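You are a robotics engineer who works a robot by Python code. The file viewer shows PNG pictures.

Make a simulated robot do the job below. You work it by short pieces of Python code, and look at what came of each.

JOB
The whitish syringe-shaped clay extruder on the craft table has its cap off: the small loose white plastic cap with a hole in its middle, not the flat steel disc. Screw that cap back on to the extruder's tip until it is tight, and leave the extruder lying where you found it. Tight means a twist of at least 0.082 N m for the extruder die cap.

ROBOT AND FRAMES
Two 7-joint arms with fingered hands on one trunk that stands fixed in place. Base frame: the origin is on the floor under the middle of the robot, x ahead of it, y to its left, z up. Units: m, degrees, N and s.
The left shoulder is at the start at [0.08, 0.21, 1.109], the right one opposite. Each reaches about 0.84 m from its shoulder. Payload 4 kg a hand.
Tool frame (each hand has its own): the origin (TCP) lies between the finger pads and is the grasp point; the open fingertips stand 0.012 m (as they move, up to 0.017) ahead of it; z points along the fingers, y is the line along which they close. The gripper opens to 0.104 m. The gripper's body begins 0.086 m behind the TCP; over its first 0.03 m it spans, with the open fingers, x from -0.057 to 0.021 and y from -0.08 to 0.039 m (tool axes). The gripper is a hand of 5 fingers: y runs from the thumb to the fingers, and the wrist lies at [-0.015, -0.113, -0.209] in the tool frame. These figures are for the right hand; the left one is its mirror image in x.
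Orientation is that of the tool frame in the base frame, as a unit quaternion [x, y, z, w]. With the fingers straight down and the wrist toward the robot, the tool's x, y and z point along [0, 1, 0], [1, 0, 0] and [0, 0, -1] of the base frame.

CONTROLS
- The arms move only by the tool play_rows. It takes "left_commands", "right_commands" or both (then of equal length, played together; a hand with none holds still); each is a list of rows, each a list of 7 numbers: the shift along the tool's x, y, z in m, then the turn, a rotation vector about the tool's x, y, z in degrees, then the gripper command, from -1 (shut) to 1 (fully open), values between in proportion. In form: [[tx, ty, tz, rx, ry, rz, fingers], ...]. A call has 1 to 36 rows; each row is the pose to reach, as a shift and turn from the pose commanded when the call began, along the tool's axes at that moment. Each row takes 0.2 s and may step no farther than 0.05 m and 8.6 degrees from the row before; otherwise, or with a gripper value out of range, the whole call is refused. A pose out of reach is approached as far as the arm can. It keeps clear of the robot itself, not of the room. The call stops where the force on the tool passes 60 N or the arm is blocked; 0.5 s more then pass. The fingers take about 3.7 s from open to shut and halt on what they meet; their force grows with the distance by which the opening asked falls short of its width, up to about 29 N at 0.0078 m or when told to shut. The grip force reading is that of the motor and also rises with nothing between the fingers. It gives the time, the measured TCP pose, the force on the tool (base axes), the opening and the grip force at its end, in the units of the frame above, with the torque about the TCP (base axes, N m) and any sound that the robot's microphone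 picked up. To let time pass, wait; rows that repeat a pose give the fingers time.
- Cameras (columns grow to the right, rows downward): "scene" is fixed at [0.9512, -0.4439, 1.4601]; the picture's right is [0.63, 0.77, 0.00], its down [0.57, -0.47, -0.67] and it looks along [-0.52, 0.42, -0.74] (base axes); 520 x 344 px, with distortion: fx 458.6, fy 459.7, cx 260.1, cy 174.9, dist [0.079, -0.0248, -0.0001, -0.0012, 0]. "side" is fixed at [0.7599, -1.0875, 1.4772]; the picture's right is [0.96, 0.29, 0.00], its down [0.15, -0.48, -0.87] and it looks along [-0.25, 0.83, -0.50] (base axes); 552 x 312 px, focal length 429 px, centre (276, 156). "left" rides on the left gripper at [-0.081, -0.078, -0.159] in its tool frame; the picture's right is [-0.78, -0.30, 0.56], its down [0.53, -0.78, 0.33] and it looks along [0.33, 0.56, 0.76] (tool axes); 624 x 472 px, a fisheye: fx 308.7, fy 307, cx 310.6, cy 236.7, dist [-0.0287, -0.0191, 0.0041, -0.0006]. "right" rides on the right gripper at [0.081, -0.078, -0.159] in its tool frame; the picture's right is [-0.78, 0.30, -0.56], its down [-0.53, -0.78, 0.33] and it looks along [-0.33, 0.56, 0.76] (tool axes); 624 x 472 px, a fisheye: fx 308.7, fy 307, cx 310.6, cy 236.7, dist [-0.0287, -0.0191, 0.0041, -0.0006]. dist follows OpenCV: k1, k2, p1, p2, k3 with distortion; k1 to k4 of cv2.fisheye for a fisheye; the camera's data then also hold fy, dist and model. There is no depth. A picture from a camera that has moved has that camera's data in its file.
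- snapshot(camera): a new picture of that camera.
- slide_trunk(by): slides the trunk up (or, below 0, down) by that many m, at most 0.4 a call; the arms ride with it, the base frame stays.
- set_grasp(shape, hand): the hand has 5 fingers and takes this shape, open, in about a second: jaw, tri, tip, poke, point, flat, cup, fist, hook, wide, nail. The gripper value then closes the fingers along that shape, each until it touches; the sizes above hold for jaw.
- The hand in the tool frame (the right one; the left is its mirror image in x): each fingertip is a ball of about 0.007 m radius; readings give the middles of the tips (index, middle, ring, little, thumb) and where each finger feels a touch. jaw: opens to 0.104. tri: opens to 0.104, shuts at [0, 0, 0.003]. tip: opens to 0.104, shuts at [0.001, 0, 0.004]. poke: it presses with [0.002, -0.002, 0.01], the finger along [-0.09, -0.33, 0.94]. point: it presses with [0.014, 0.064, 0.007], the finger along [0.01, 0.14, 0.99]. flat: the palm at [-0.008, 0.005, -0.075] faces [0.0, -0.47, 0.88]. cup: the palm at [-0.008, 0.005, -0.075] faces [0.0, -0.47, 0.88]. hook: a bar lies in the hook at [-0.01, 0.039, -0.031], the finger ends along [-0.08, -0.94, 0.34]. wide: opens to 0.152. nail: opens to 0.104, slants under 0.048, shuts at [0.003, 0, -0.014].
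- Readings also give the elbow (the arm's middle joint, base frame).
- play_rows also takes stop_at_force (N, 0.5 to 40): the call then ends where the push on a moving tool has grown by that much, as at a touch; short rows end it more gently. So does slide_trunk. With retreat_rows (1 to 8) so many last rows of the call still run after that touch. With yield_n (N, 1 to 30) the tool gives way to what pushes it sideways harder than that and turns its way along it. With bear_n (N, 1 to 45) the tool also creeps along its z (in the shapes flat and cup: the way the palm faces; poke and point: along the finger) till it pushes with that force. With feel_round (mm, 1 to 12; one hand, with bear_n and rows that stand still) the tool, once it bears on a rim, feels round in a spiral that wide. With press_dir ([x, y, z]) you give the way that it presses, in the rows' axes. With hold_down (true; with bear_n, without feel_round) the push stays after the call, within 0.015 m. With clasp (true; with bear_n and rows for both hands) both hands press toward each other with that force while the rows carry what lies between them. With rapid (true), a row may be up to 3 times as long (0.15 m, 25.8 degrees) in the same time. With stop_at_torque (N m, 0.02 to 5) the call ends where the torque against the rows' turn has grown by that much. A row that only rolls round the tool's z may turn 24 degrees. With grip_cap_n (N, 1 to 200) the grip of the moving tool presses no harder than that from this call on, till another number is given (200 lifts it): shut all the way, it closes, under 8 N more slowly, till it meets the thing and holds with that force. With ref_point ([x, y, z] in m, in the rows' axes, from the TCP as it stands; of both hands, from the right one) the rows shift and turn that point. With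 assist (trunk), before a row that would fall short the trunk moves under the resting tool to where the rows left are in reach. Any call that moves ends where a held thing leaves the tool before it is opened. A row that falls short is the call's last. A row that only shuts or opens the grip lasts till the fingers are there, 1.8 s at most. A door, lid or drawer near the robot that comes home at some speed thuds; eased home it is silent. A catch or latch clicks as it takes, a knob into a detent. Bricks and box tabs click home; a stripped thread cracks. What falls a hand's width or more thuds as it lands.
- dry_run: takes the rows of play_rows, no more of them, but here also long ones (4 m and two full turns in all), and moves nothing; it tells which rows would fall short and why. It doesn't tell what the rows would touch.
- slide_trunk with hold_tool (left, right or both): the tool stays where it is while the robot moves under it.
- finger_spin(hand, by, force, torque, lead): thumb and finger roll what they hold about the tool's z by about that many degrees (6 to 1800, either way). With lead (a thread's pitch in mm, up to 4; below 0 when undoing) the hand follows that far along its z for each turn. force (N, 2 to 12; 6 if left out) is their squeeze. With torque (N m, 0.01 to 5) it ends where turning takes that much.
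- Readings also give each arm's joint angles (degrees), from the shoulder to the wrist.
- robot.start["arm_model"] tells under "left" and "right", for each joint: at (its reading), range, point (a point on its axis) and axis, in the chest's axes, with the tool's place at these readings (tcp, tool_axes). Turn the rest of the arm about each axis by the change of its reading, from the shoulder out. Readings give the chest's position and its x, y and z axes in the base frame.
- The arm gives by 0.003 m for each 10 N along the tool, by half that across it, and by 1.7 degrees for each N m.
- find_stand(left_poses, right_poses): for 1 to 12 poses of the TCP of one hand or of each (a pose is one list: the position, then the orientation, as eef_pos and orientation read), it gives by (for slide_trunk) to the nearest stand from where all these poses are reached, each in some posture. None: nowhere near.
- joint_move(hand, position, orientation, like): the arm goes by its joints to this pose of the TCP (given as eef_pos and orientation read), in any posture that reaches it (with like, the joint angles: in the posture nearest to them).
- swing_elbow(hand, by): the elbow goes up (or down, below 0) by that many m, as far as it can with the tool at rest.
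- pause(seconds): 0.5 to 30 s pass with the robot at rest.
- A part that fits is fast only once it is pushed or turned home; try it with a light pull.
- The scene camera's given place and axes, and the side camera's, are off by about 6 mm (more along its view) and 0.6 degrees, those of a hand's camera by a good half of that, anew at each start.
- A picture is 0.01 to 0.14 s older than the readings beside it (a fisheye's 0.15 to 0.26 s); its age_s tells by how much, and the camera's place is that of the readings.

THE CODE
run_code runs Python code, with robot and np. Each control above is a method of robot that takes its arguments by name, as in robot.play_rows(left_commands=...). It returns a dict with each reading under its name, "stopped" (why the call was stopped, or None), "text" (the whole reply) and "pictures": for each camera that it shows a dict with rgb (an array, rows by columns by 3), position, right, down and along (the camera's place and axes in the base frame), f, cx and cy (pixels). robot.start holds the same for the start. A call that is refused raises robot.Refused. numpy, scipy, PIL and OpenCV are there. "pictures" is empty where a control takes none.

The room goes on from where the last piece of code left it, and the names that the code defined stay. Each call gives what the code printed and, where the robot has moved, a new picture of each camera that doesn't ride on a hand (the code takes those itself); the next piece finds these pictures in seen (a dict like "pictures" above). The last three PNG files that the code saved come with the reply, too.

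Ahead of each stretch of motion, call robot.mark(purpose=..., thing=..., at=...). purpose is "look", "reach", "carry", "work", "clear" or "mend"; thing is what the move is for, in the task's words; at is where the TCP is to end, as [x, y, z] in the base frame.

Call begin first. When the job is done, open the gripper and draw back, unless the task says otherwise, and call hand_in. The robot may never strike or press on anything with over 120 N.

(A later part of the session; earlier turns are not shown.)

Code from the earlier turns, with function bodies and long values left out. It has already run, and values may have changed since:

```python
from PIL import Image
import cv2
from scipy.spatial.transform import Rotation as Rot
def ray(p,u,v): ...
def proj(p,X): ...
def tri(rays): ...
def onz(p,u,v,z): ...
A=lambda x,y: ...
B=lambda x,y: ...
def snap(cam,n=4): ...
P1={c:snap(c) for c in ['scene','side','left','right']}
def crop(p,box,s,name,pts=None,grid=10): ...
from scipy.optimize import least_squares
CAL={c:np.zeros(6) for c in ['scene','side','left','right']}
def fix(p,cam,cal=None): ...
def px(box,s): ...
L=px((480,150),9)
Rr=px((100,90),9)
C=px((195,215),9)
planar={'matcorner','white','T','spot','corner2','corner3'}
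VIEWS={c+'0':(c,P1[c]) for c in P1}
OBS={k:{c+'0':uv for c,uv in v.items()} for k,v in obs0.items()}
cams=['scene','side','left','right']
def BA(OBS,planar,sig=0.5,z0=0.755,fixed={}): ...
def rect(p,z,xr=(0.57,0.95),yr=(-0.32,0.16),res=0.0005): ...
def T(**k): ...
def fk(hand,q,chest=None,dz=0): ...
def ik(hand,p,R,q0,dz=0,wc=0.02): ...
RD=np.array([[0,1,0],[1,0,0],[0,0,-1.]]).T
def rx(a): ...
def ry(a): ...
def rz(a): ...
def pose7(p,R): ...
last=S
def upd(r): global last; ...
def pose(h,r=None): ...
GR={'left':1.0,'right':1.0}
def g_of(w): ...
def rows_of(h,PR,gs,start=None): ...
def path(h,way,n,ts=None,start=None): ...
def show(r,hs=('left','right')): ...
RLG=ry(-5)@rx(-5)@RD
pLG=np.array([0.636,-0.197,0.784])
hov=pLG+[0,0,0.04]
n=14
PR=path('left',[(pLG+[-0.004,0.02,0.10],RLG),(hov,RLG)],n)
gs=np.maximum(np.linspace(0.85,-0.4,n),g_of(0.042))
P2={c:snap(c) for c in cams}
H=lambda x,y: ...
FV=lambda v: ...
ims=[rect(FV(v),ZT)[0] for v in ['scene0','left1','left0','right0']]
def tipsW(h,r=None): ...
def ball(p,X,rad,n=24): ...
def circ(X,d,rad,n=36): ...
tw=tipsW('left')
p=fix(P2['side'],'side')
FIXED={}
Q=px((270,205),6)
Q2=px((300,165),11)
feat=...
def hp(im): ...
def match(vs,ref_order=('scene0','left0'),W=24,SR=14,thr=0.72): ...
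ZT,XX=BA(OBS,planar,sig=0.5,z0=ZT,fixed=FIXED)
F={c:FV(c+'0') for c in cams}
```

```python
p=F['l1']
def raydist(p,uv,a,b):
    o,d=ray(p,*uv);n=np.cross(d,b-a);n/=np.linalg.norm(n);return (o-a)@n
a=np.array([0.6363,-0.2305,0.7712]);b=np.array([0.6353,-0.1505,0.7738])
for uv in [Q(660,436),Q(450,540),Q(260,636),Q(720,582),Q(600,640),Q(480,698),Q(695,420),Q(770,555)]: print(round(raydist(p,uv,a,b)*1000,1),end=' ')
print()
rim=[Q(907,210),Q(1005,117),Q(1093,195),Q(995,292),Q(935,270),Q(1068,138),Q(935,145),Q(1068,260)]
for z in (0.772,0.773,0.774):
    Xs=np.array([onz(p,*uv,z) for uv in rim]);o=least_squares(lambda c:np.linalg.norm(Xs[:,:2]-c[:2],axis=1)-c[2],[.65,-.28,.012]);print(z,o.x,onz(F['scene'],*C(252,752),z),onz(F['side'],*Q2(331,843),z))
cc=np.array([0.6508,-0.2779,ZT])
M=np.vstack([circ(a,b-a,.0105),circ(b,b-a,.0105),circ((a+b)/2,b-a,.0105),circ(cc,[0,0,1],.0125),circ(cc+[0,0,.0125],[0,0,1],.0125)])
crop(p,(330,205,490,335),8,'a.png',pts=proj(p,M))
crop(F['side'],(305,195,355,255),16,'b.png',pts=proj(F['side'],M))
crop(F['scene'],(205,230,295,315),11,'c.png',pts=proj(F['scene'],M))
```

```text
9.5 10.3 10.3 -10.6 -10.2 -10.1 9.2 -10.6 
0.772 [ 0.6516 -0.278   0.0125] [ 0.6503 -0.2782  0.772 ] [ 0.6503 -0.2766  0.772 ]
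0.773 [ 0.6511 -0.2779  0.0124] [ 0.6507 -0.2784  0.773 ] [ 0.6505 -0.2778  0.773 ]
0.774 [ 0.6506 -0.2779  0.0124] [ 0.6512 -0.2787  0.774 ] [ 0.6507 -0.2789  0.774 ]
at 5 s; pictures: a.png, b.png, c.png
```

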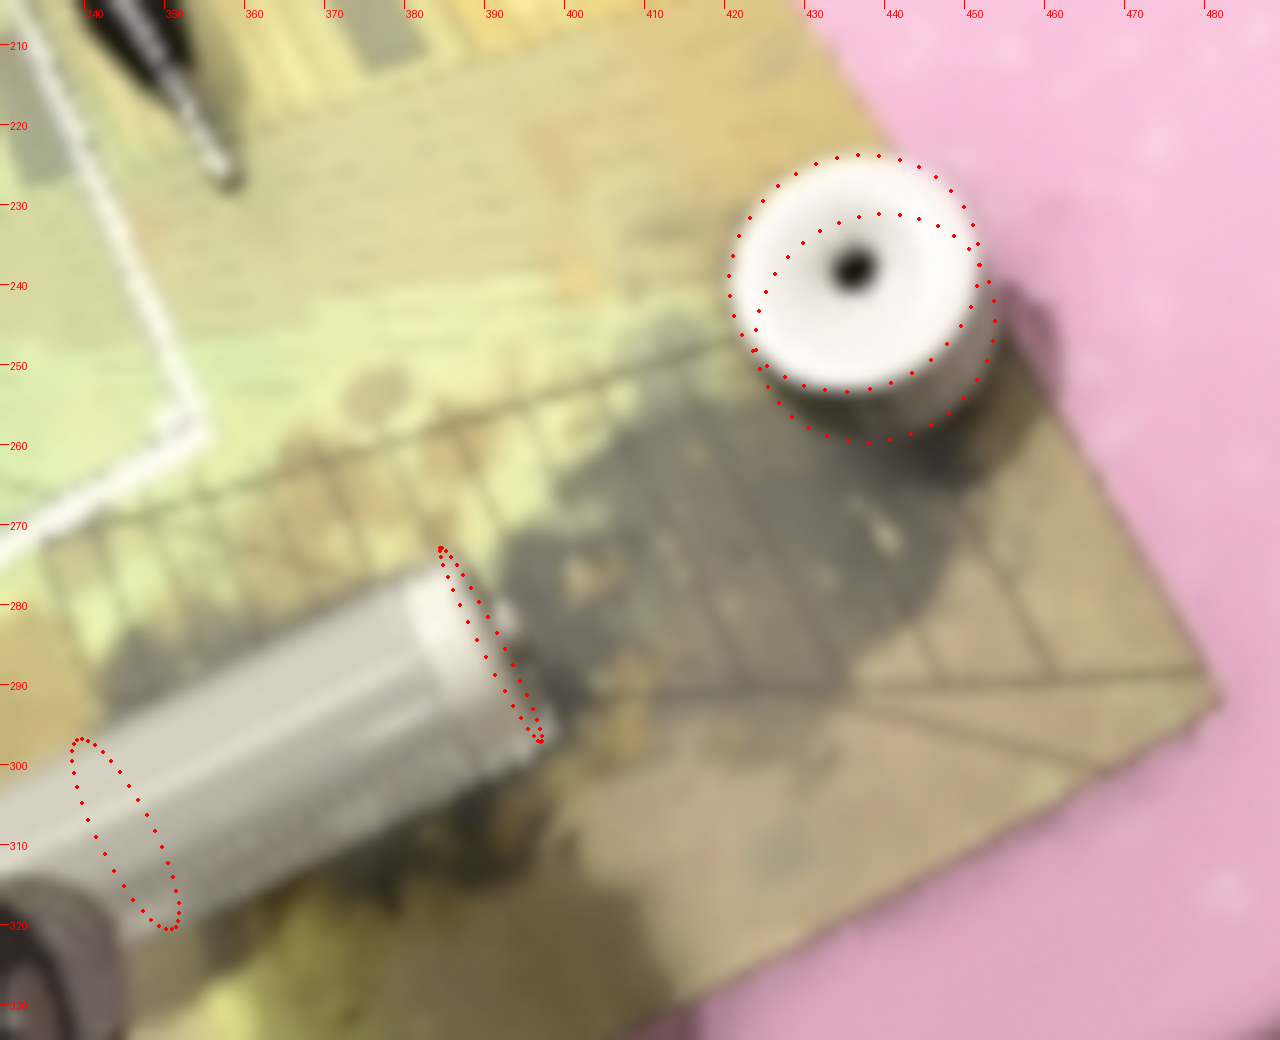

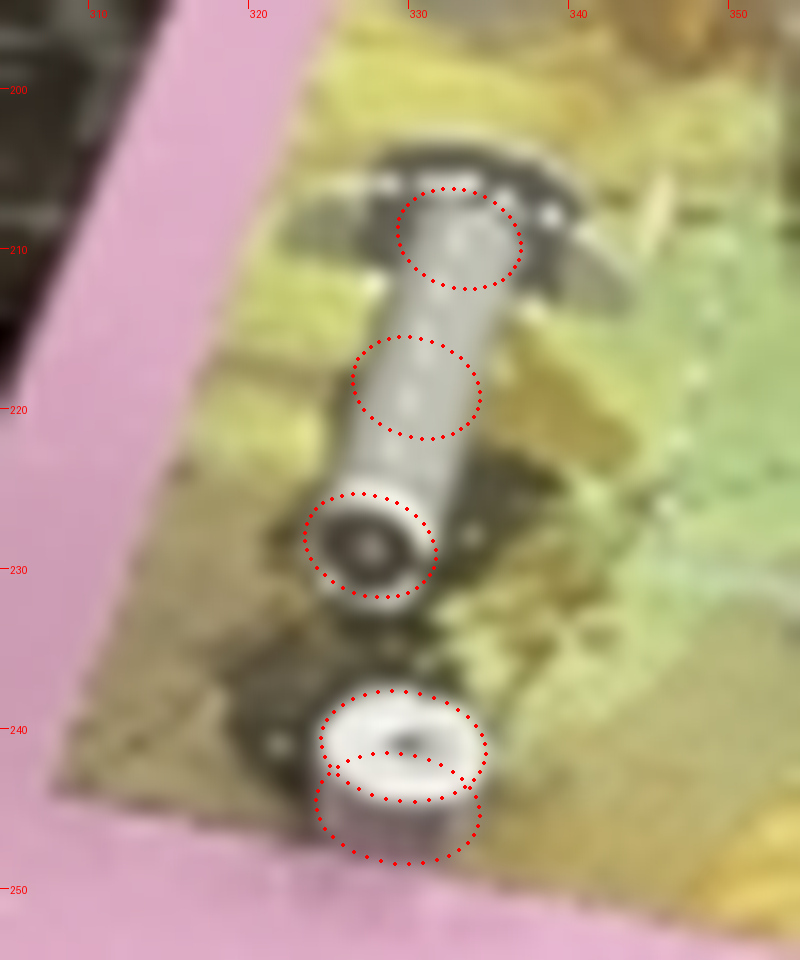

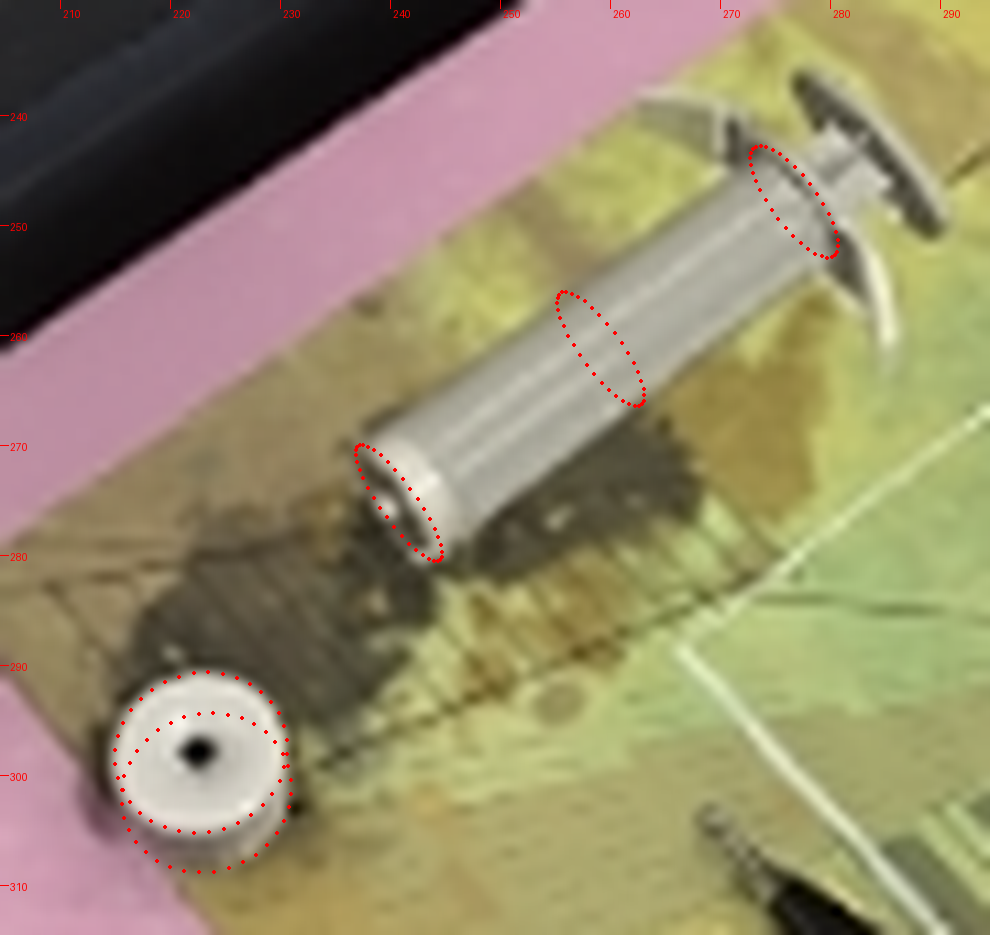

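```python
EXT0=(a.copy(),b.copy())
pLG=np.array([0.6355,-0.194,0.7762])
robot.mark(purpose='reach',thing='clay extruder',at=[float(v) for v in pLG])
n=8
p0,R0=pose('left')
PR=[(p0+(pLG-p0)*s,RLG) for s in np.arange(1,n+1)/n]
GR['left']=g_of(0.034)
upd(robot.play_rows(left_commands=rows_of('left',PR,[GR['left']]*n),stop_at_force=5));show(last,['left']);print(tipsW('left'))
P3={c:snap(c,2) for c in ['left']}
p=fix(P3['left'],'left');tw=tipsW('left')
crop(p,(270,205,490,365),6,'a.png',pts=np.vstack([proj(p,ball(p,tw[i],.007)) for i in (0,1,4)]+[proj(p,M)]))
```

```text
t 7.2 stopped None
left [0.6369, -0.1937, 0.7774] [0.707, 0.705, 0.003, 0.061] F [0.3, -0.3, 0.1] T [0.01, 0.03, -0.02] w 0.0317 gf 0.1 q [-38.5, 64.5, -12.5, 24.7, -18.6, -56.6, 54.7]
   tips [[-0.0086, 0.024, 0.0038], [0.0087, 0.0244, 0.0035], [0.0248, -0.0072, -0.0545], [0.0376, -0.0076, -0.0618], [0.0003, -0.0256, 0.0028]]
{"left joints allow a turn about the tool's z of": [70.0, -10.0]}
[[ 0.6611 -0.2026  0.7765]
 [ 0.6616 -0.1853  0.7754]
 [ 0.625  -0.1645  0.8288]
 [ 0.624  -0.1512  0.835 ]
 [ 0.6117 -0.1937  0.7723]]
at 7 s; pictures: scene, side, a.png
```

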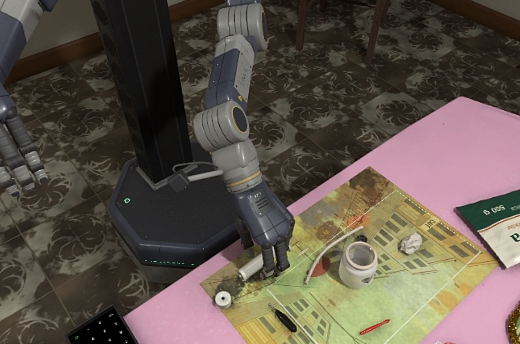

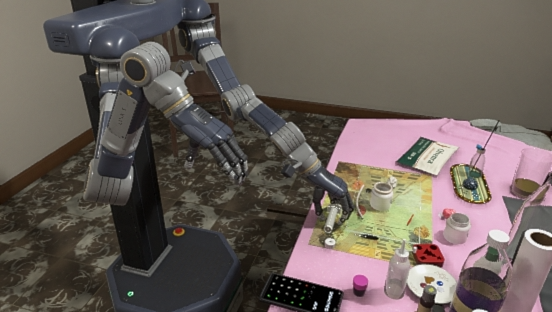

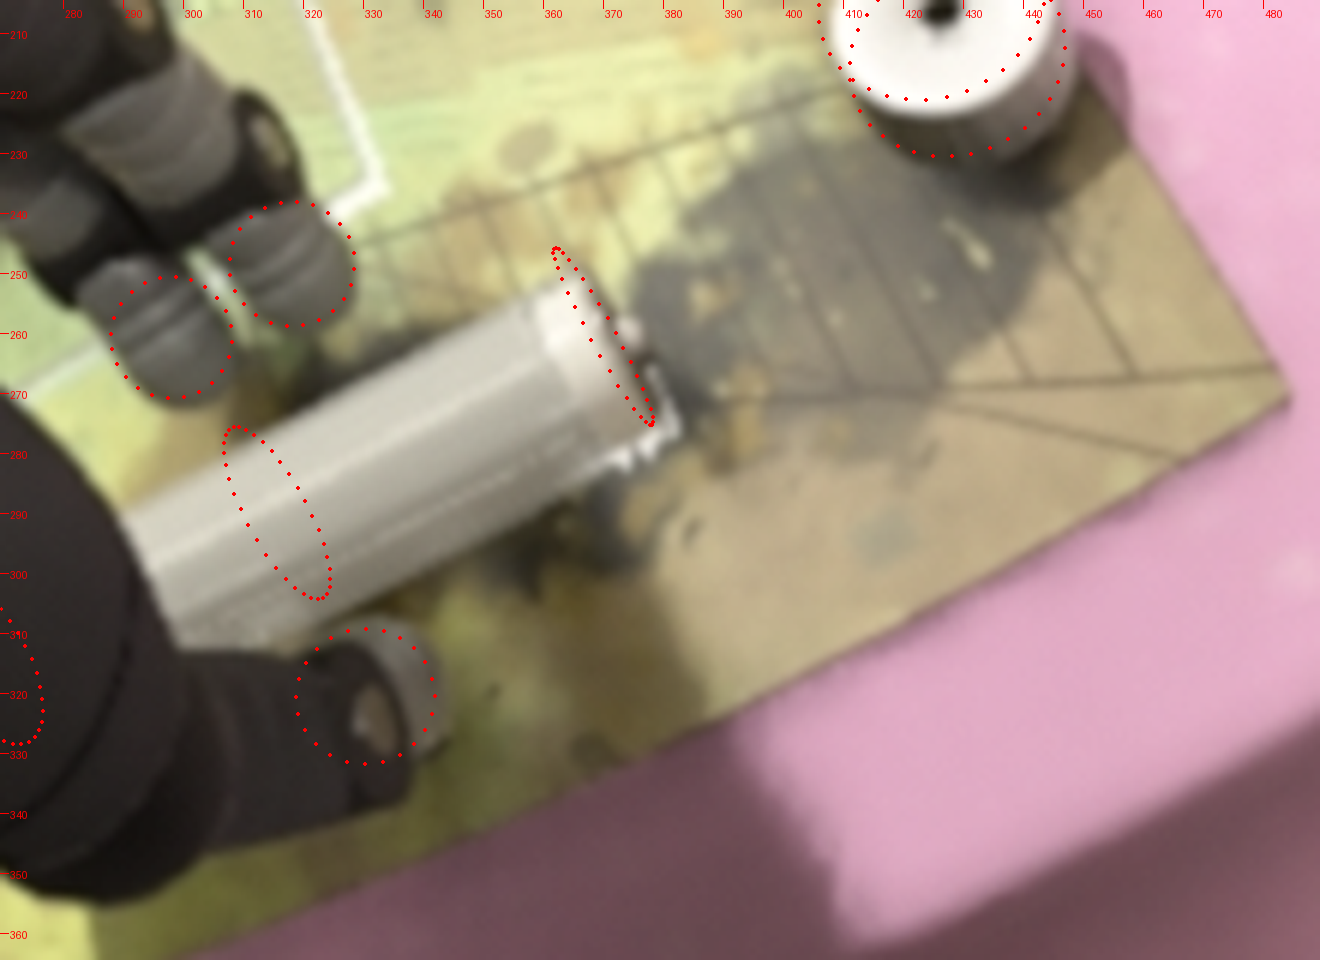

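```python
def BA(OBS,planar,sig=0.5,z0=0.76,fixed={},fview={}):
    names=list(OBS)
    X0=np.array([fixed[n] if n in fixed else tri([ray(FV(v),*uv) for v,uv in OBS[n].items()])[0] for n in names])
    pl=np.array([n in planar for n in names]);fxi=[i for i,n in enumerate(names) if n in fixed]
    per={v:([i for i,n in enumerate(names) if v in OBS[n]]) for v in VIEWS}
    uvs={v:np.array([OBS[names[i]][v] for i in per[v]]) for v in VIEWS}
    hv=[v for v in VIEWS if VIEWS[v][0] in('left','right') and per[v]];N=25+6*len(hv)
    def f(x):
        cal={c:x[6*i:6*i+6] for i,c in enumerate(cams)};z=x[24];X=x[N:].reshape(-1,3);D=dict(zip(hv,x[25:N].reshape(-1,6)))
        r=[]
        for v,(c,p) in VIEWS.items():
            if per[v]: r.append(((proj(jit(fix(p,c,cal),D.get(v)),X[per[v]])-uvs[v])/sig).ravel())
        r.append((X[pl,2]-z)/0.0002)
        for i in fxi:
            v=next(v for v in OBS[names[i]] if v in D);r.append((X[i]-X0[i]-D[v][:3])/0.001)
        for c in cams: r.append(cal[c]/((1 if c in('scene','side') else .55)*np.array([.005,.005,.007,.007,.007,.007])))
        for v in hv: r.append(D[v]/np.array([.001,.001,.001,.002,.002,.002]))
        return np.concatenate(r)
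    x0=np.concatenate([*[CAL[c] for c in cams],[z0],*[JIT.get(v,np.zeros(6)) for v in hv],X0.ravel()])
    o=least_squares(f,x0,loss='soft_l1',f_scale=2,x_scale=0.001,max_nfev=15)
    cov=np.linalg.inv(o.jac.T@o.jac)
    for i,c in enumerate(cams): CAL[c]=o.x[6*i:6*i+6].copy();print(c,CAL[c][:3]*1000,np.degrees(CAL[c][3:]))
    for v,d in zip(hv,o.x[25:N].reshape(-1,6)): JIT[v]=d.copy();print(' jit',v,(d[:3]*1000).round(2),np.degrees(d[3:]).round(2))
    print('z',o.x[24],np.sqrt(cov[24,24]),'rms',np.sqrt(np.mean(o.fun**2)))
    return o.x[24],dict(zip(names,o.x[N:].reshape(-1,3)))
JIT={}
def jit(p,d):
    if d is None: return p
    q=dict(p);R=Rot.from_rotvec(d[3:]).as_matrix();c=p['position']+0.19*p['along']
    q['position']=c+d[:3]+R@(p['position']-c)
    for k in('right','down','along'): q[k]=R@p[k]
    return q
FV=lambda v:jit(fix(VIEWS[v][1],VIEWS[v][0]),JIT.get(v))
VIEWS['left2']=('left',P3['left'])
OBS['li2']={'left2':Q(296,266)};FIXED['li2']=tw[0]
OBS['lm2']={'left2':Q(180,348)};FIXED['lm2']=tw[1]
OBS['lt2']={'left2':Q(374,686)};FIXED['lt2']=tw[4]
OBS['cap']['left2']=Q(939,11);OBS['matcorner']['left2']=Q(1295,402);OBS['white']['left2']=Q(382,186);OBS['spot']['left2']=Q(527,143);OBS['spot']['left1']=Q(642,298)
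feat+=[(760,570),(840,660),(860,540),(800,500),(720,585),(780,680)]
match(['scene0','side0','left0','right0','left1','left2'],thr=0.65)
ZT,XX=BA(OBS,planar,z0=ZT,fixed=FIXED)
F={c:FV(c+'0') for c in cams};F['l1']=FV('left1');F['l2']=FV('left2')
print(XX['cap'],[XX[k] for k in ('li2','lm2','lt2')])
print('tip',T(scene=C(408,553),side=Q2(310,707),l1=Q(738,463),l2=Q(628,330)))
print('flange',T(scene=C(742,300),left=L(315,688),right=Rr(272,283)))
```

```text
{'side0': 30, 'left0': 25, 'right0': 30, 'left1': 14, 'left2': 11}
scene [-1.9431 10.9119 -2.7294] [-0.1952  0.0621  0.2878]
side [ 1.6782 -1.0263  1.4473] [-0.1088 -0.2023 -0.1847]
left [-1.6624  3.6551 -1.3532] [-0.2845 -0.2732  0.0035]
right [ 0.0104  4.156  -2.8787] [-0.0892 -0.0612  0.1346]
 jit left0 [ 0.4   0.36 -0.36] [0.03 0.   0.06]
 jit right0 [-0.45 -0.18 -0.01] [ 0.03  0.   -0.02]
 jit left1 [-0.74 -0.04 -0.59] [-0.02  0.02 -0.01]
 jit left2 [0.56 0.03 1.27] [ 0.04 -0.02 -0.01]
z 0.759719092269733 0.0014603714159692727 rms 0.5315789869165232
[ 0.6499 -0.278   0.7729] [array([ 0.6614, -0.2026,  0.7776]), array([ 0.6611, -0.1852,  0.776 ]), array([ 0.6128, -0.1943,  0.7735])]
tip (array([ 0.6362, -0.2329,  0.772 ]), [np.float64(0.0002296491718915432), np.float64(0.00044303365570437075), np.float64(0.00026903828594479576), np.float64(0.00011804520513898405)])
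flange (array([ 0.6347, -0.1504,  0.7731]), [np.float64(0.0005057612100451803), np.float64(0.0005525028823939992), np.float64(0.00019831908285621478)])
at 7 s; pictures: none, as the robot has not moved
```

```python
p0,R0=pose('left')
t=p0+[-0.001,0,-0.0035]
PR=[(t,R0)]*5
gs=[GR['left'],GR['left'],-1,-1,-1];GR['left']=-1
upd(robot.play_rows(left_commands=rows_of('left',PR,gs),grip_cap_n=24));show(last,['left']);print(tipsW('left'));print(last['text'])
rG=last
P4={c:snap(c,3) for c in cams}
p=fix(P4['left'],'left');tw=tipsW('left')
crop(p,(270,205,490,365),6,'a.png',pts=np.vstack([proj(p,ball(p,tw[i],.007)) for i in (0,1,4)]+[proj(p,M)]))
crop(P4['side'],(300,175,380,255),11,'b.png')
```

```text
t 9.5 stopped None
left [0.6353, -0.1942, 0.775] [0.707, 0.705, 0.002, 0.061] F [-0.2, -1.3, 1.2] T [-0.01, -0.01, -0.03] w 0.0147 gf 23.7 q [-38.5, 64.1, -12.5, 24.9, -18.7, -56.5, 54.8]
   tips [[-0.0076, 0.0167, 0.0038], [0.0087, 0.0154, 0.0037], [0.0251, -0.0071, -0.0633], [0.0358, -0.0078, -0.0679], [-0.0011, -0.0146, 0.0027]]
{'left_mean force': [-0.46, -0.06, 2.46], 'left_touch': [[-0.0079, 0.0117, 0.0043], [0.009, 0.0104, 0.0022], None, None, [-0.0014, -0.0097, 0.0016]], 'right_mean force': [-0.15, 0.04, -0.27], "left joints allow a turn about the tool's z of": [70.0, -10.0]}
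[[ 0.6522 -0.2021  0.7733]
 [ 0.651  -0.1858  0.772 ]
 [ 0.6228 -0.1639  0.8351]
 [ 0.6217 -0.1529  0.8387]
 [ 0.621  -0.1955  0.7711]]
t: 9.5
left_eef_pos: [0.6353, -0.1942, 0.775]
left_orientation: [0.707, 0.705, 0.002, 0.061]
left_ft_force: [-0.2, -1.3, 1.2]
left_mean force: [-0.46, -0.06, 2.46]
left_torque: [-0.01, -0.01, -0.03]
left_gripper_width: 0.0147
left_grasp_force: 23.7
left_shape: tri
left_fingertips: [[-0.0076, 0.0167, 0.0038], [0.0087, 0.0154, 0.0037], [0.0251, -0.0071, -0.0633], [0.0358, -0.0078, -0.0679], [-0.0011, -0.0146, 0.0027]]
left_touch: [[-0.0079, 0.0117, 0.0043], [0.009, 0.0104, 0.0022], -, -, [-0.0014, -0.0097, 0.0016]]
left_joint angles: [-38.5, 64.1, -12.5, 24.9, -18.7, -56.5, 54.8]
left_elbow: [0.2864, 0.0527, 0.957]
right_eef_pos: [0.4283, -0.4259, 1.0248]
right_orientation: [0.707, 0.707, 0.001, -0.001]
right_ft_force: [-1.3, 0.3, 0.6]
right_mean force: [-0.15, 0.04, -0.27]
right_torque: [0.01, 0.02, 0.0]
right_gripper_width: 0.1035
right_grasp_force: 0.0
right_shape: jaw
right_fingertips: [[0.0064, 0.0581, 0.0035], [-0.0112, 0.0596, 0.0037], [-0.0273, 0.0588, 0.0001], [-0.0436, 0.0567, -0.0187], [0.0003, -0.0587, 0.0013]]
right_joint angles: [65.0, 64.8, -24.9, 101.0, 56.6, -115.5, -0.8]
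right_elbow: [0.1861, -0.4528, 0.9644]
left joints allow a turn about the tool's z of: [70.0, -10.0]
trunk travel left (down, up): [-0.484, 0.356]
chest position: [0.0028, -0.0012, 1.1078]
chest axes: [[1.0, 0.0, -0.0024], [0.0, 1.0, 0.002], [0.0024, -0.002, 1.0]]
at 10 s; pictures: scene, side, a.png, b.png
```

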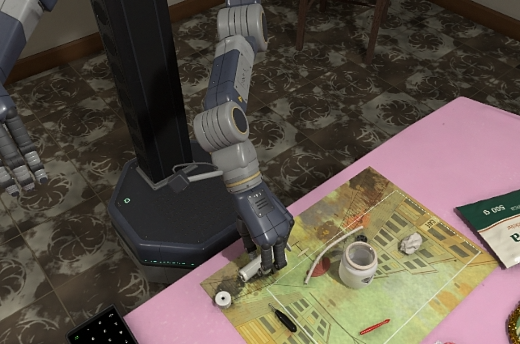

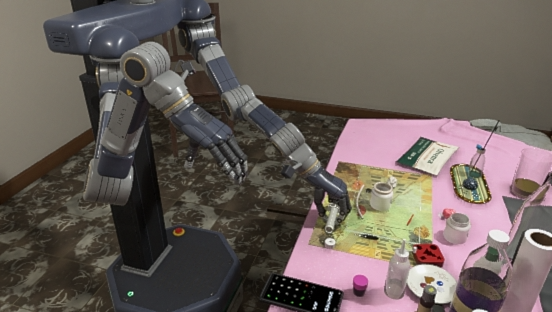

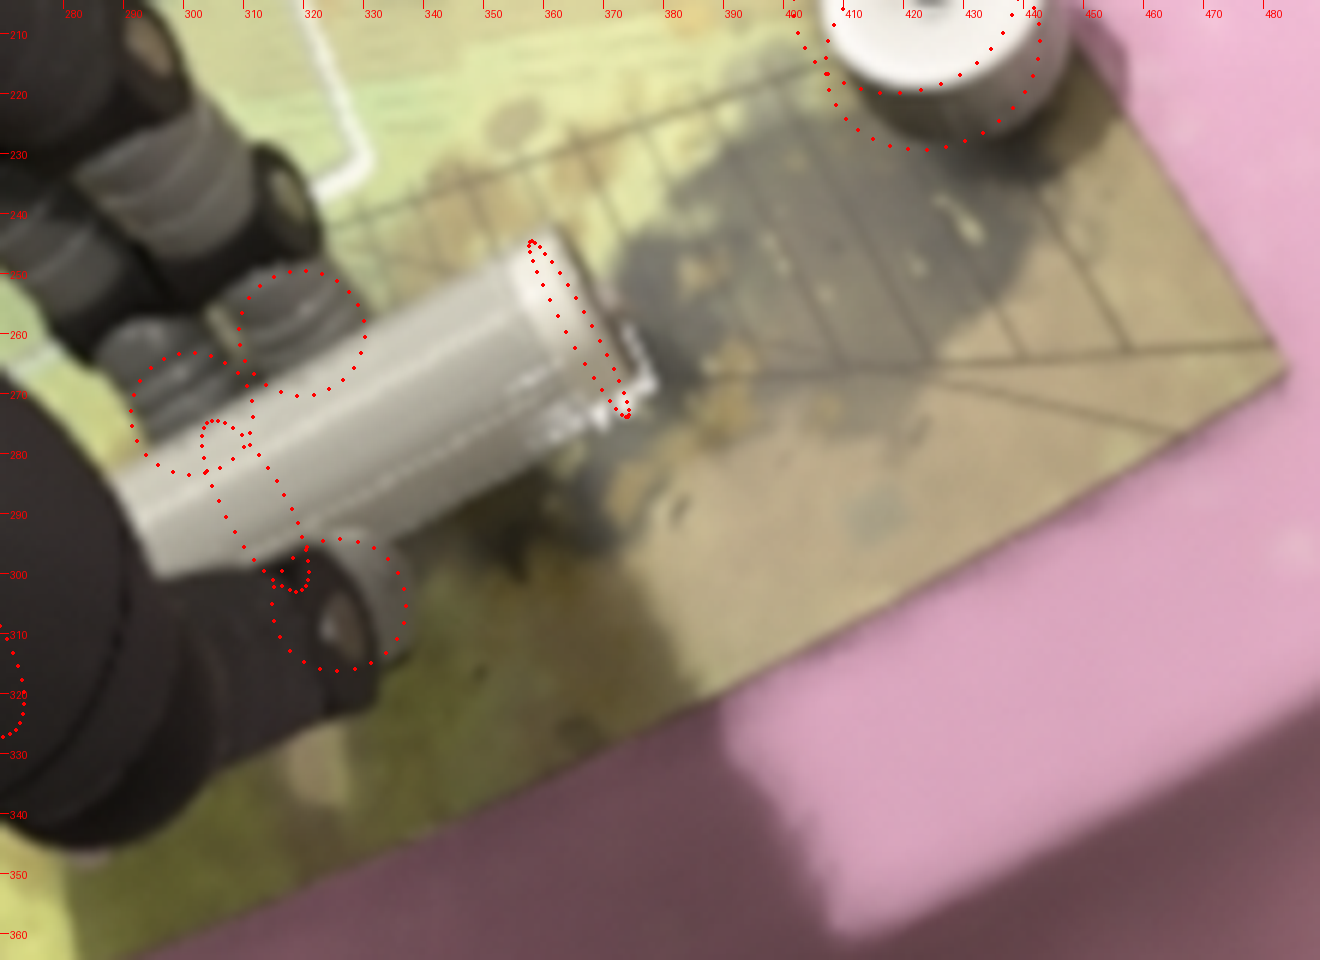

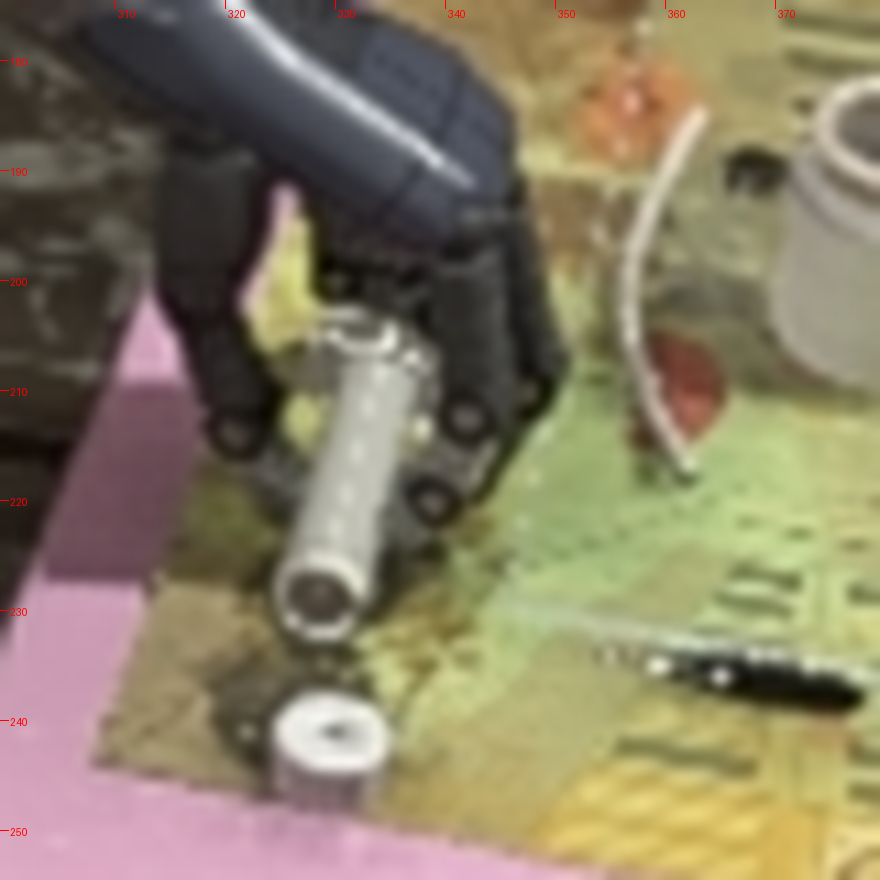

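```python
def pair(ps,box,s,name):
    ims=[np.array(Image.fromarray(p['rgb']).crop(box).resize(((box[2]-box[0])*s,(box[3]-box[1])*s),Image.LANCZOS)) for p in ps]
    Image.fromarray(np.hstack(ims)).save(name)
pair([P1['side'],P4['side']],(310,190,355,245),16,'a.png')
pair([P1['right'],P4['right']],(105,90,185,165),10,'b.png')
pair([P1['scene'],P4['scene']],(225,220,305,295),10,'c.png')
```

```text
at 10 s; pictures: a.png, b.png, c.png
```

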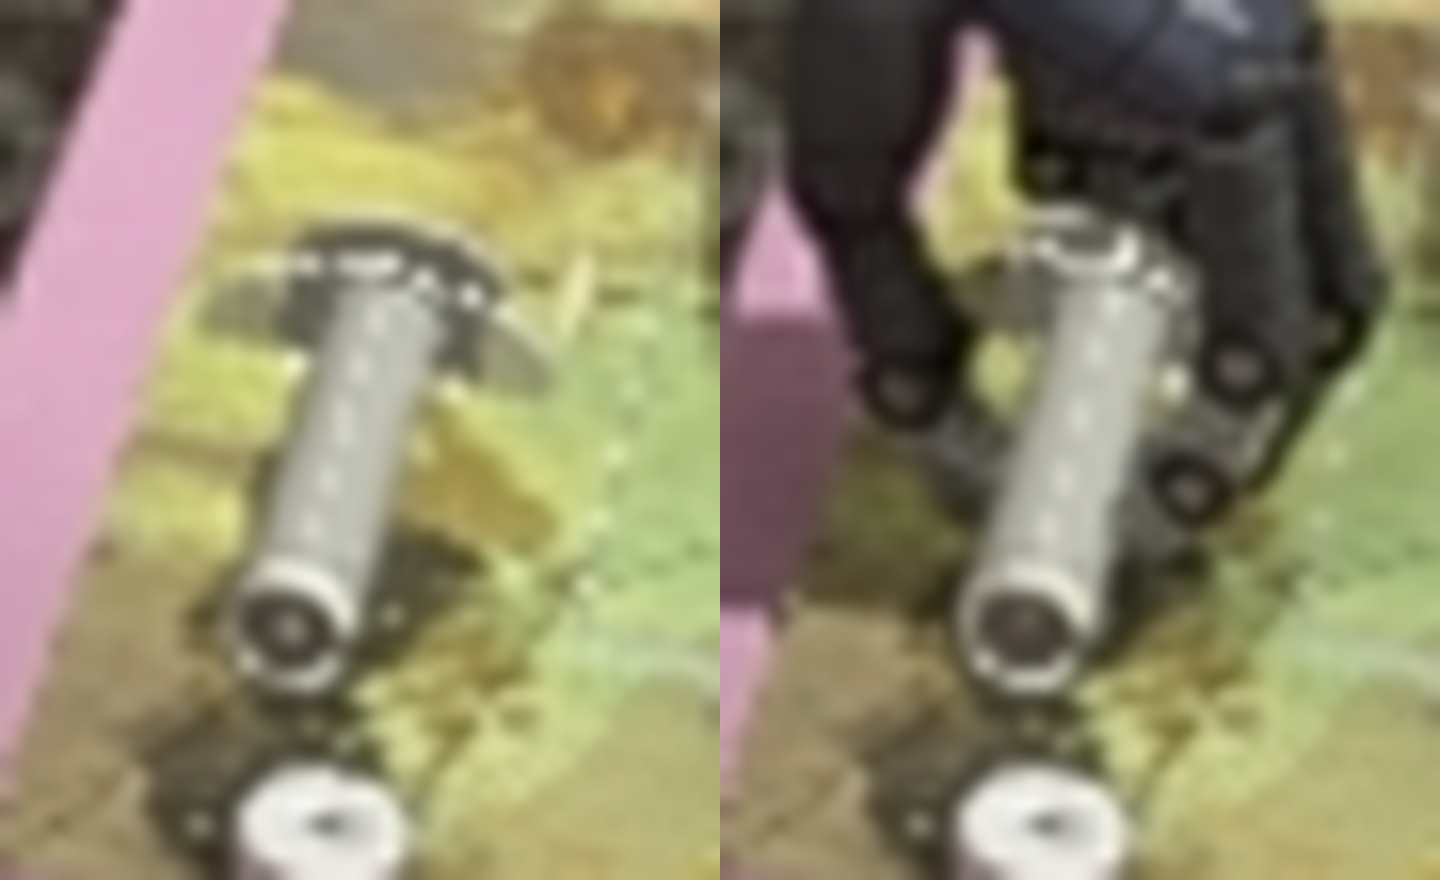

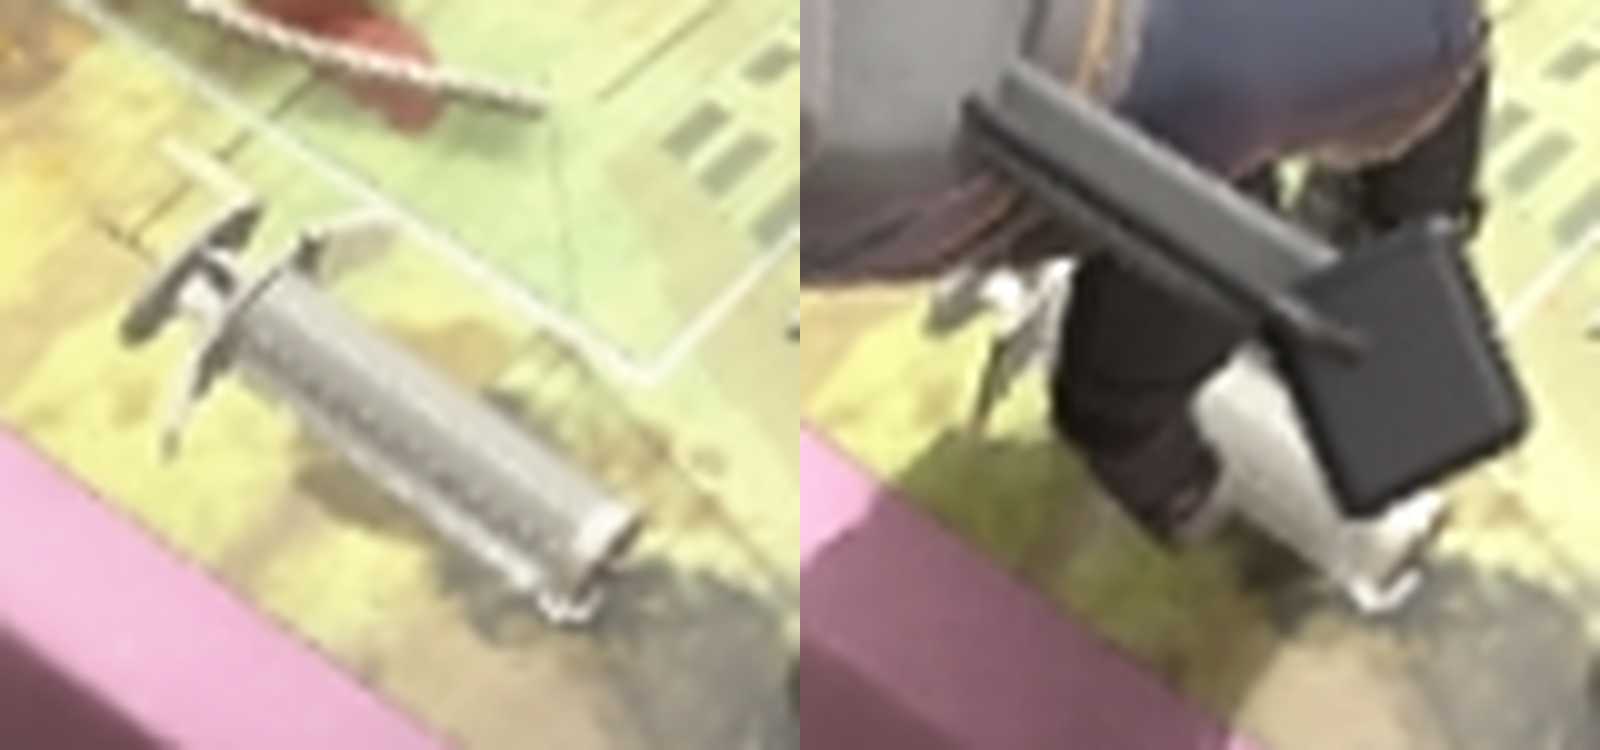

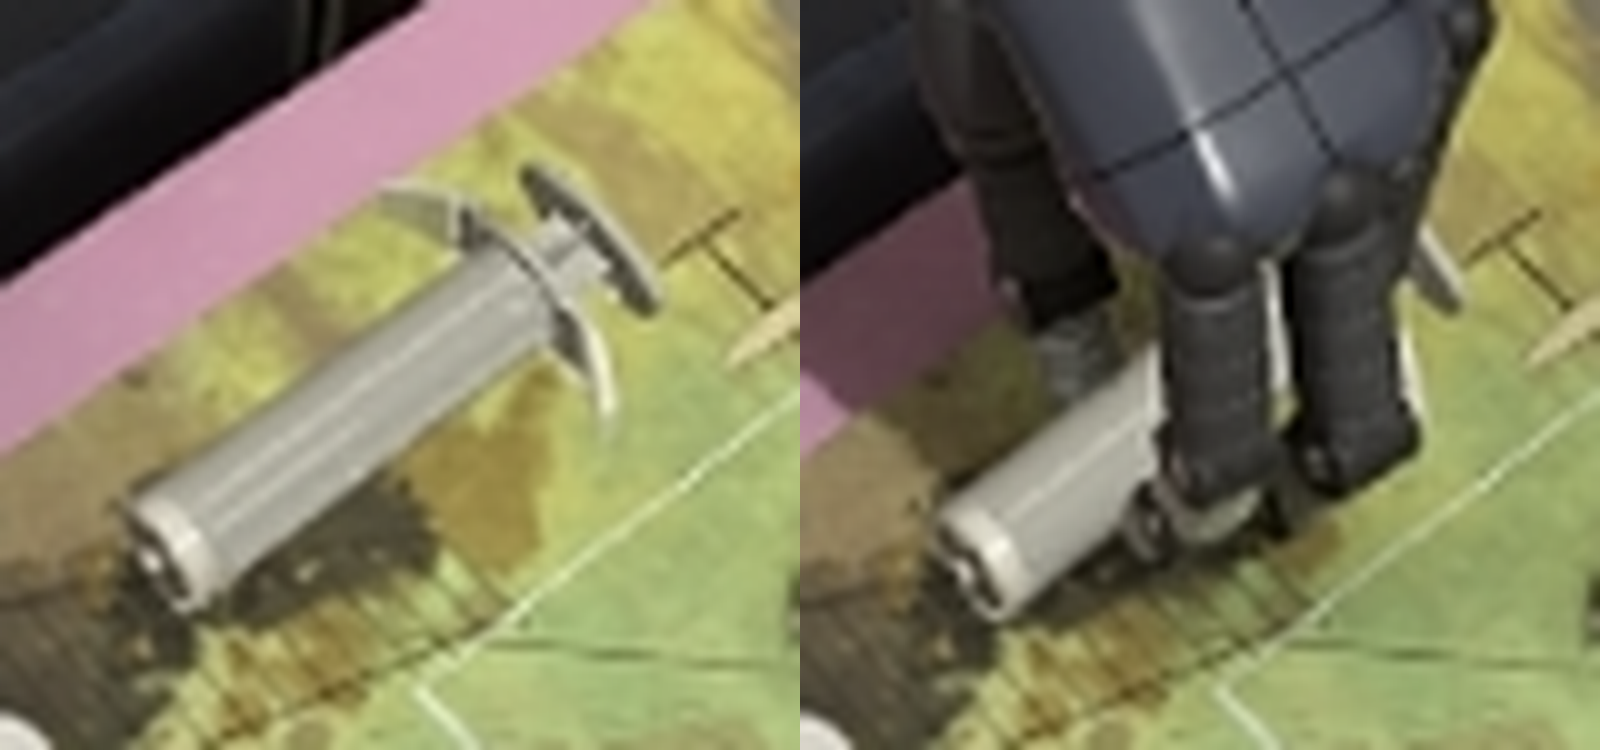

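```python
pG,RG=pose('left',rG)
uW=np.array([0.03,-1,-0.05]);uW/=np.linalg.norm(uW)
uL=RG.T@uW;tipL=RG.T@(np.array([0.637,-0.2315,0.7712])-pG);print(uL,tipL)
def align(u,v):
    ax=np.cross(u,v);return Rot.from_rotvec(ax/np.linalg.norm(ax)*np.arctan2(np.linalg.norm(ax),u@v)).as_matrix()
RU=rz(-5)@align(uW,np.array([0,0,1.]))@RG
pU=np.array([0.62,-0.135,0.872])
n=22
PL=path('left',[(pG+[0,0,0.018],RG),(pG+[-0.005,0.015,0.065],Rot.from_rotvec(0.35*Rot.from_matrix(RU@RG.T).as_rotvec()).as_matrix()@RG),(pU,RU)],n,ts=[0,0.08,0.42,1])
RRG=rz(20)@RD
capW=np.array([0.650,-0.278,0.760])
PRr=path('right',[(capW+[-0.02,-0.015,0.12],RRG),(capW+[0,0,0.05],RRG)],n)
print(np.linalg.norm(np.diff(np.array(rows_of('left',PL,[-1]*n))[:,3:6],axis=0),axis=1).max())
print(robot.dry_run(left_commands=rows_of('left',PL,[-1]*n),right_commands=rows_of('right',PRr,[1]*n))['text'])
q=np.array(last['left_joint angles'])
for (pl,Rl),(pr,Rr_) in list(zip(PL,PRr))[1::2]:
    q,e1,e2=ik('left',pl,Rl,q)
    Lp=np.array([[-.081,-.078,-.159],[.015,-.113,-.209],tipL,[0,0,-.08],[0,-.04,-.04]])@Rl.T+pl
    Rp=np.array([[.081,-.078,-.159],[-.015,-.113,-.209],[0,0,0],[0,0,-.08]])@Rr_.T+pr
    print(q.round(0),round(e1,1),'rear z',round((pl+Rl@(tipL-0.1*uL))[2],3),'min d',np.linalg.norm(Lp[:,None]-Rp[None],axis=2).min().round(3),'wrist',Lp[1].round(3))
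```

```text
[-0.9905  0.0245  0.1354] [-0.0368  0.0013  0.007 ]
8.439223166647265
every row is in reach
left fingertips at the last pose, as now bent (base frame): [[0.636, -0.138, 0.879], [0.636, -0.14, 0.862], [0.613, -0.076, 0.836], [0.612, -0.073, 0.825], [0.607, -0.139, 0.87]]
right fingertips at the last pose, as now bent (base frame): [[0.702, -0.253, 0.807], [0.709, -0.268, 0.806], [0.715, -0.284, 0.81], [0.718, -0.299, 0.83], [0.594, -0.298, 0.809]]
[-39.  65. -12.  24. -19. -57.  55.] 0.0 rear z 0.781 min d 0.21 wrist [ 0.504 -0.162  0.976]
[-39.  65. -12.  26. -19. -59.  53.] 0.0 rear z 0.794 min d 0.182 wrist [ 0.504 -0.162  0.989]
[-37.  63. -10.  34. -16. -60.  51.] 0.0 rear z 0.806 min d 0.153 wrist [ 0.504 -0.146  1.002]
[-34.  55.  -5.  48.  -8. -58.  48.] 0.0 rear z 0.809 min d 0.16 wrist [ 0.503 -0.096  1.004]
[-30.  47.  -1.  58.   6. -51.  43.] 0.0 rear z 0.807 min d 0.179 wrist [ 0.503 -0.041  0.987]
[-28.  41.   2.  62.  22. -44.  37.] 0.0 rear z 0.807 min d 0.137 wrist [0.502 0.001 0.96 ]
[-25.  37.   5.  63.  43. -37.  26.] 0.0 rear z 0.807 min d 0.121 wrist [0.502 0.033 0.925]
[-26.  34.  10.  60.  66. -34.   9.] 0.0 rear z 0.808 min d 0.13 wrist [0.502 0.053 0.888]
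[-29.  34.  19.  56.  83. -37.  -6.] 0.0 rear z 0.809 min d 0.135 wrist [0.502 0.063 0.855]
[-32.  34.  27.  52.  92. -41. -15.] 0.0 rear z 0.809 min d 0.134 wrist [0.501 0.066 0.834]
[-34.  35.  31.  50.  92. -43. -17.] 0.0 rear z 0.809 min d 0.131 wrist [0.501 0.066 0.826]
at 10 s; pictures: scene, side
```

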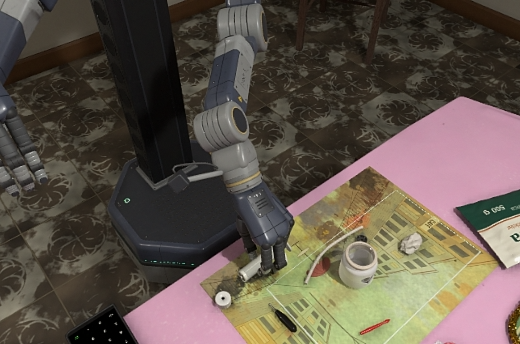

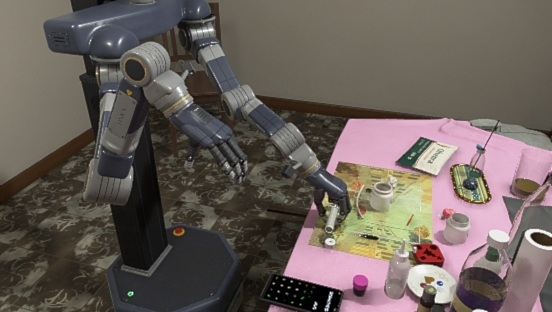

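```python
robot.mark(purpose='reach',thing='white plastic cap',at=[0.65,-0.278,0.772])
upd(robot.set_grasp(shape='tip',hand='right'));show(last,['right'])
robot.mark(purpose='carry',thing='clay extruder',at=[float(v) for v in pU])
n=24
PL=path('left',[(pG+[0,0,0.018],RG),(pG+[-0.005,0.015,0.065],Rot.from_rotvec(0.35*Rot.from_matrix(RU@RG.T).as_rotvec()).as_matrix()@RG),(pU,RU)],n,ts=[0,0.08,0.42,1])
PRr=[pose('right')]*5+path('right',[(capW+[-0.02,-0.015,0.12],RRG),(capW+[0,0,0.042],RRG)],n-5)
GR['right']=g_of(0.038)
gs=np.maximum(np.linspace(1,-0.5,n),GR['right'])
upd(robot.play_rows(left_commands=rows_of('left',PL,[-1]*n),right_commands=rows_of('right',PRr,gs)));show(last)
r5=last
P5={c:snap(c,3) for c in cams}
crop(P5['left'],(0,0,624,472),2,'a.png',grid=50)
crop(P5['right'],(0,0,624,472),2,'b.png',grid=50)
```

```text
t 10.4 stopped None
right [0.4282, -0.4258, 1.0248] [0.707, 0.707, 0.001, -0.001] F [0.1, 0.7, 0.1] T [0.01, -0.01, -0.01] w 0.1034 gf 0.0 q [65.0, 64.8, -24.9, 101.0, 56.6, -115.5, -0.7]
   tips [[0.0012, 0.058, 0.0043], [-0.0093, -0.0045, -0.0453], [-0.0258, -0.0073, -0.0531], [-0.0373, -0.0088, -0.0575], [0.0003, -0.0587, 0.0013]]
{'left_touch': [[-0.0083, 0.0117, 0.0041], [0.0093, 0.0108, 0.0016], None, None, [-0.0009, -0.0103, 0.0021]]}
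t 12.2 stopped stopped in row 7 (left hand): the held thing left the tool; the commanded pose is now the measured one
left [0.6348, -0.1915, 0.8087] [0.705, 0.702, -0.03, 0.091] F [-1.3, 0.6, -0.1] T [-0.02, 0.01, 0.03] w 0.0003 gf 14.6 q [-36.4, 61.0, -10.1, 36.7, -14.9, -60.7, 50.5]
   tips [[-0.0091, 0.0061, 0.0041], [0.0086, 0.0044, 0.004], [0.0246, -0.0071, -0.0556], [0.0359, -0.008, -0.0628], [0.0, -0.0047, 0.003]]
right [0.4388, -0.4195, 1.0225] [0.701, 0.714, 0.0, -0.001] F [-0.4, 0.2, -0.2] T [0.02, 0.02, -0.02] w 0.0875 gf 0.1 q [66.0, 66.1, -28.6, 100.1, 58.8, -112.6, 0.6]
   tips [[-0.0003, 0.0455, 0.0058], [-0.009, -0.0046, -0.0481], [-0.0247, -0.0073, -0.0558], [-0.0372, -0.0082, -0.062], [-0.0005, -0.0485, 0.0042]]
{"left joints allow a turn about the tool's z of": [80.0, -30.0], "right joints allow a turn about the tool's z of": [70.0, -100.0], 'stopped in row 7 (left hand)': 'the held thing left the tool; the commanded pose is now the measured one'}
at 12 s; pictures: scene, side, a.png, b.png
```

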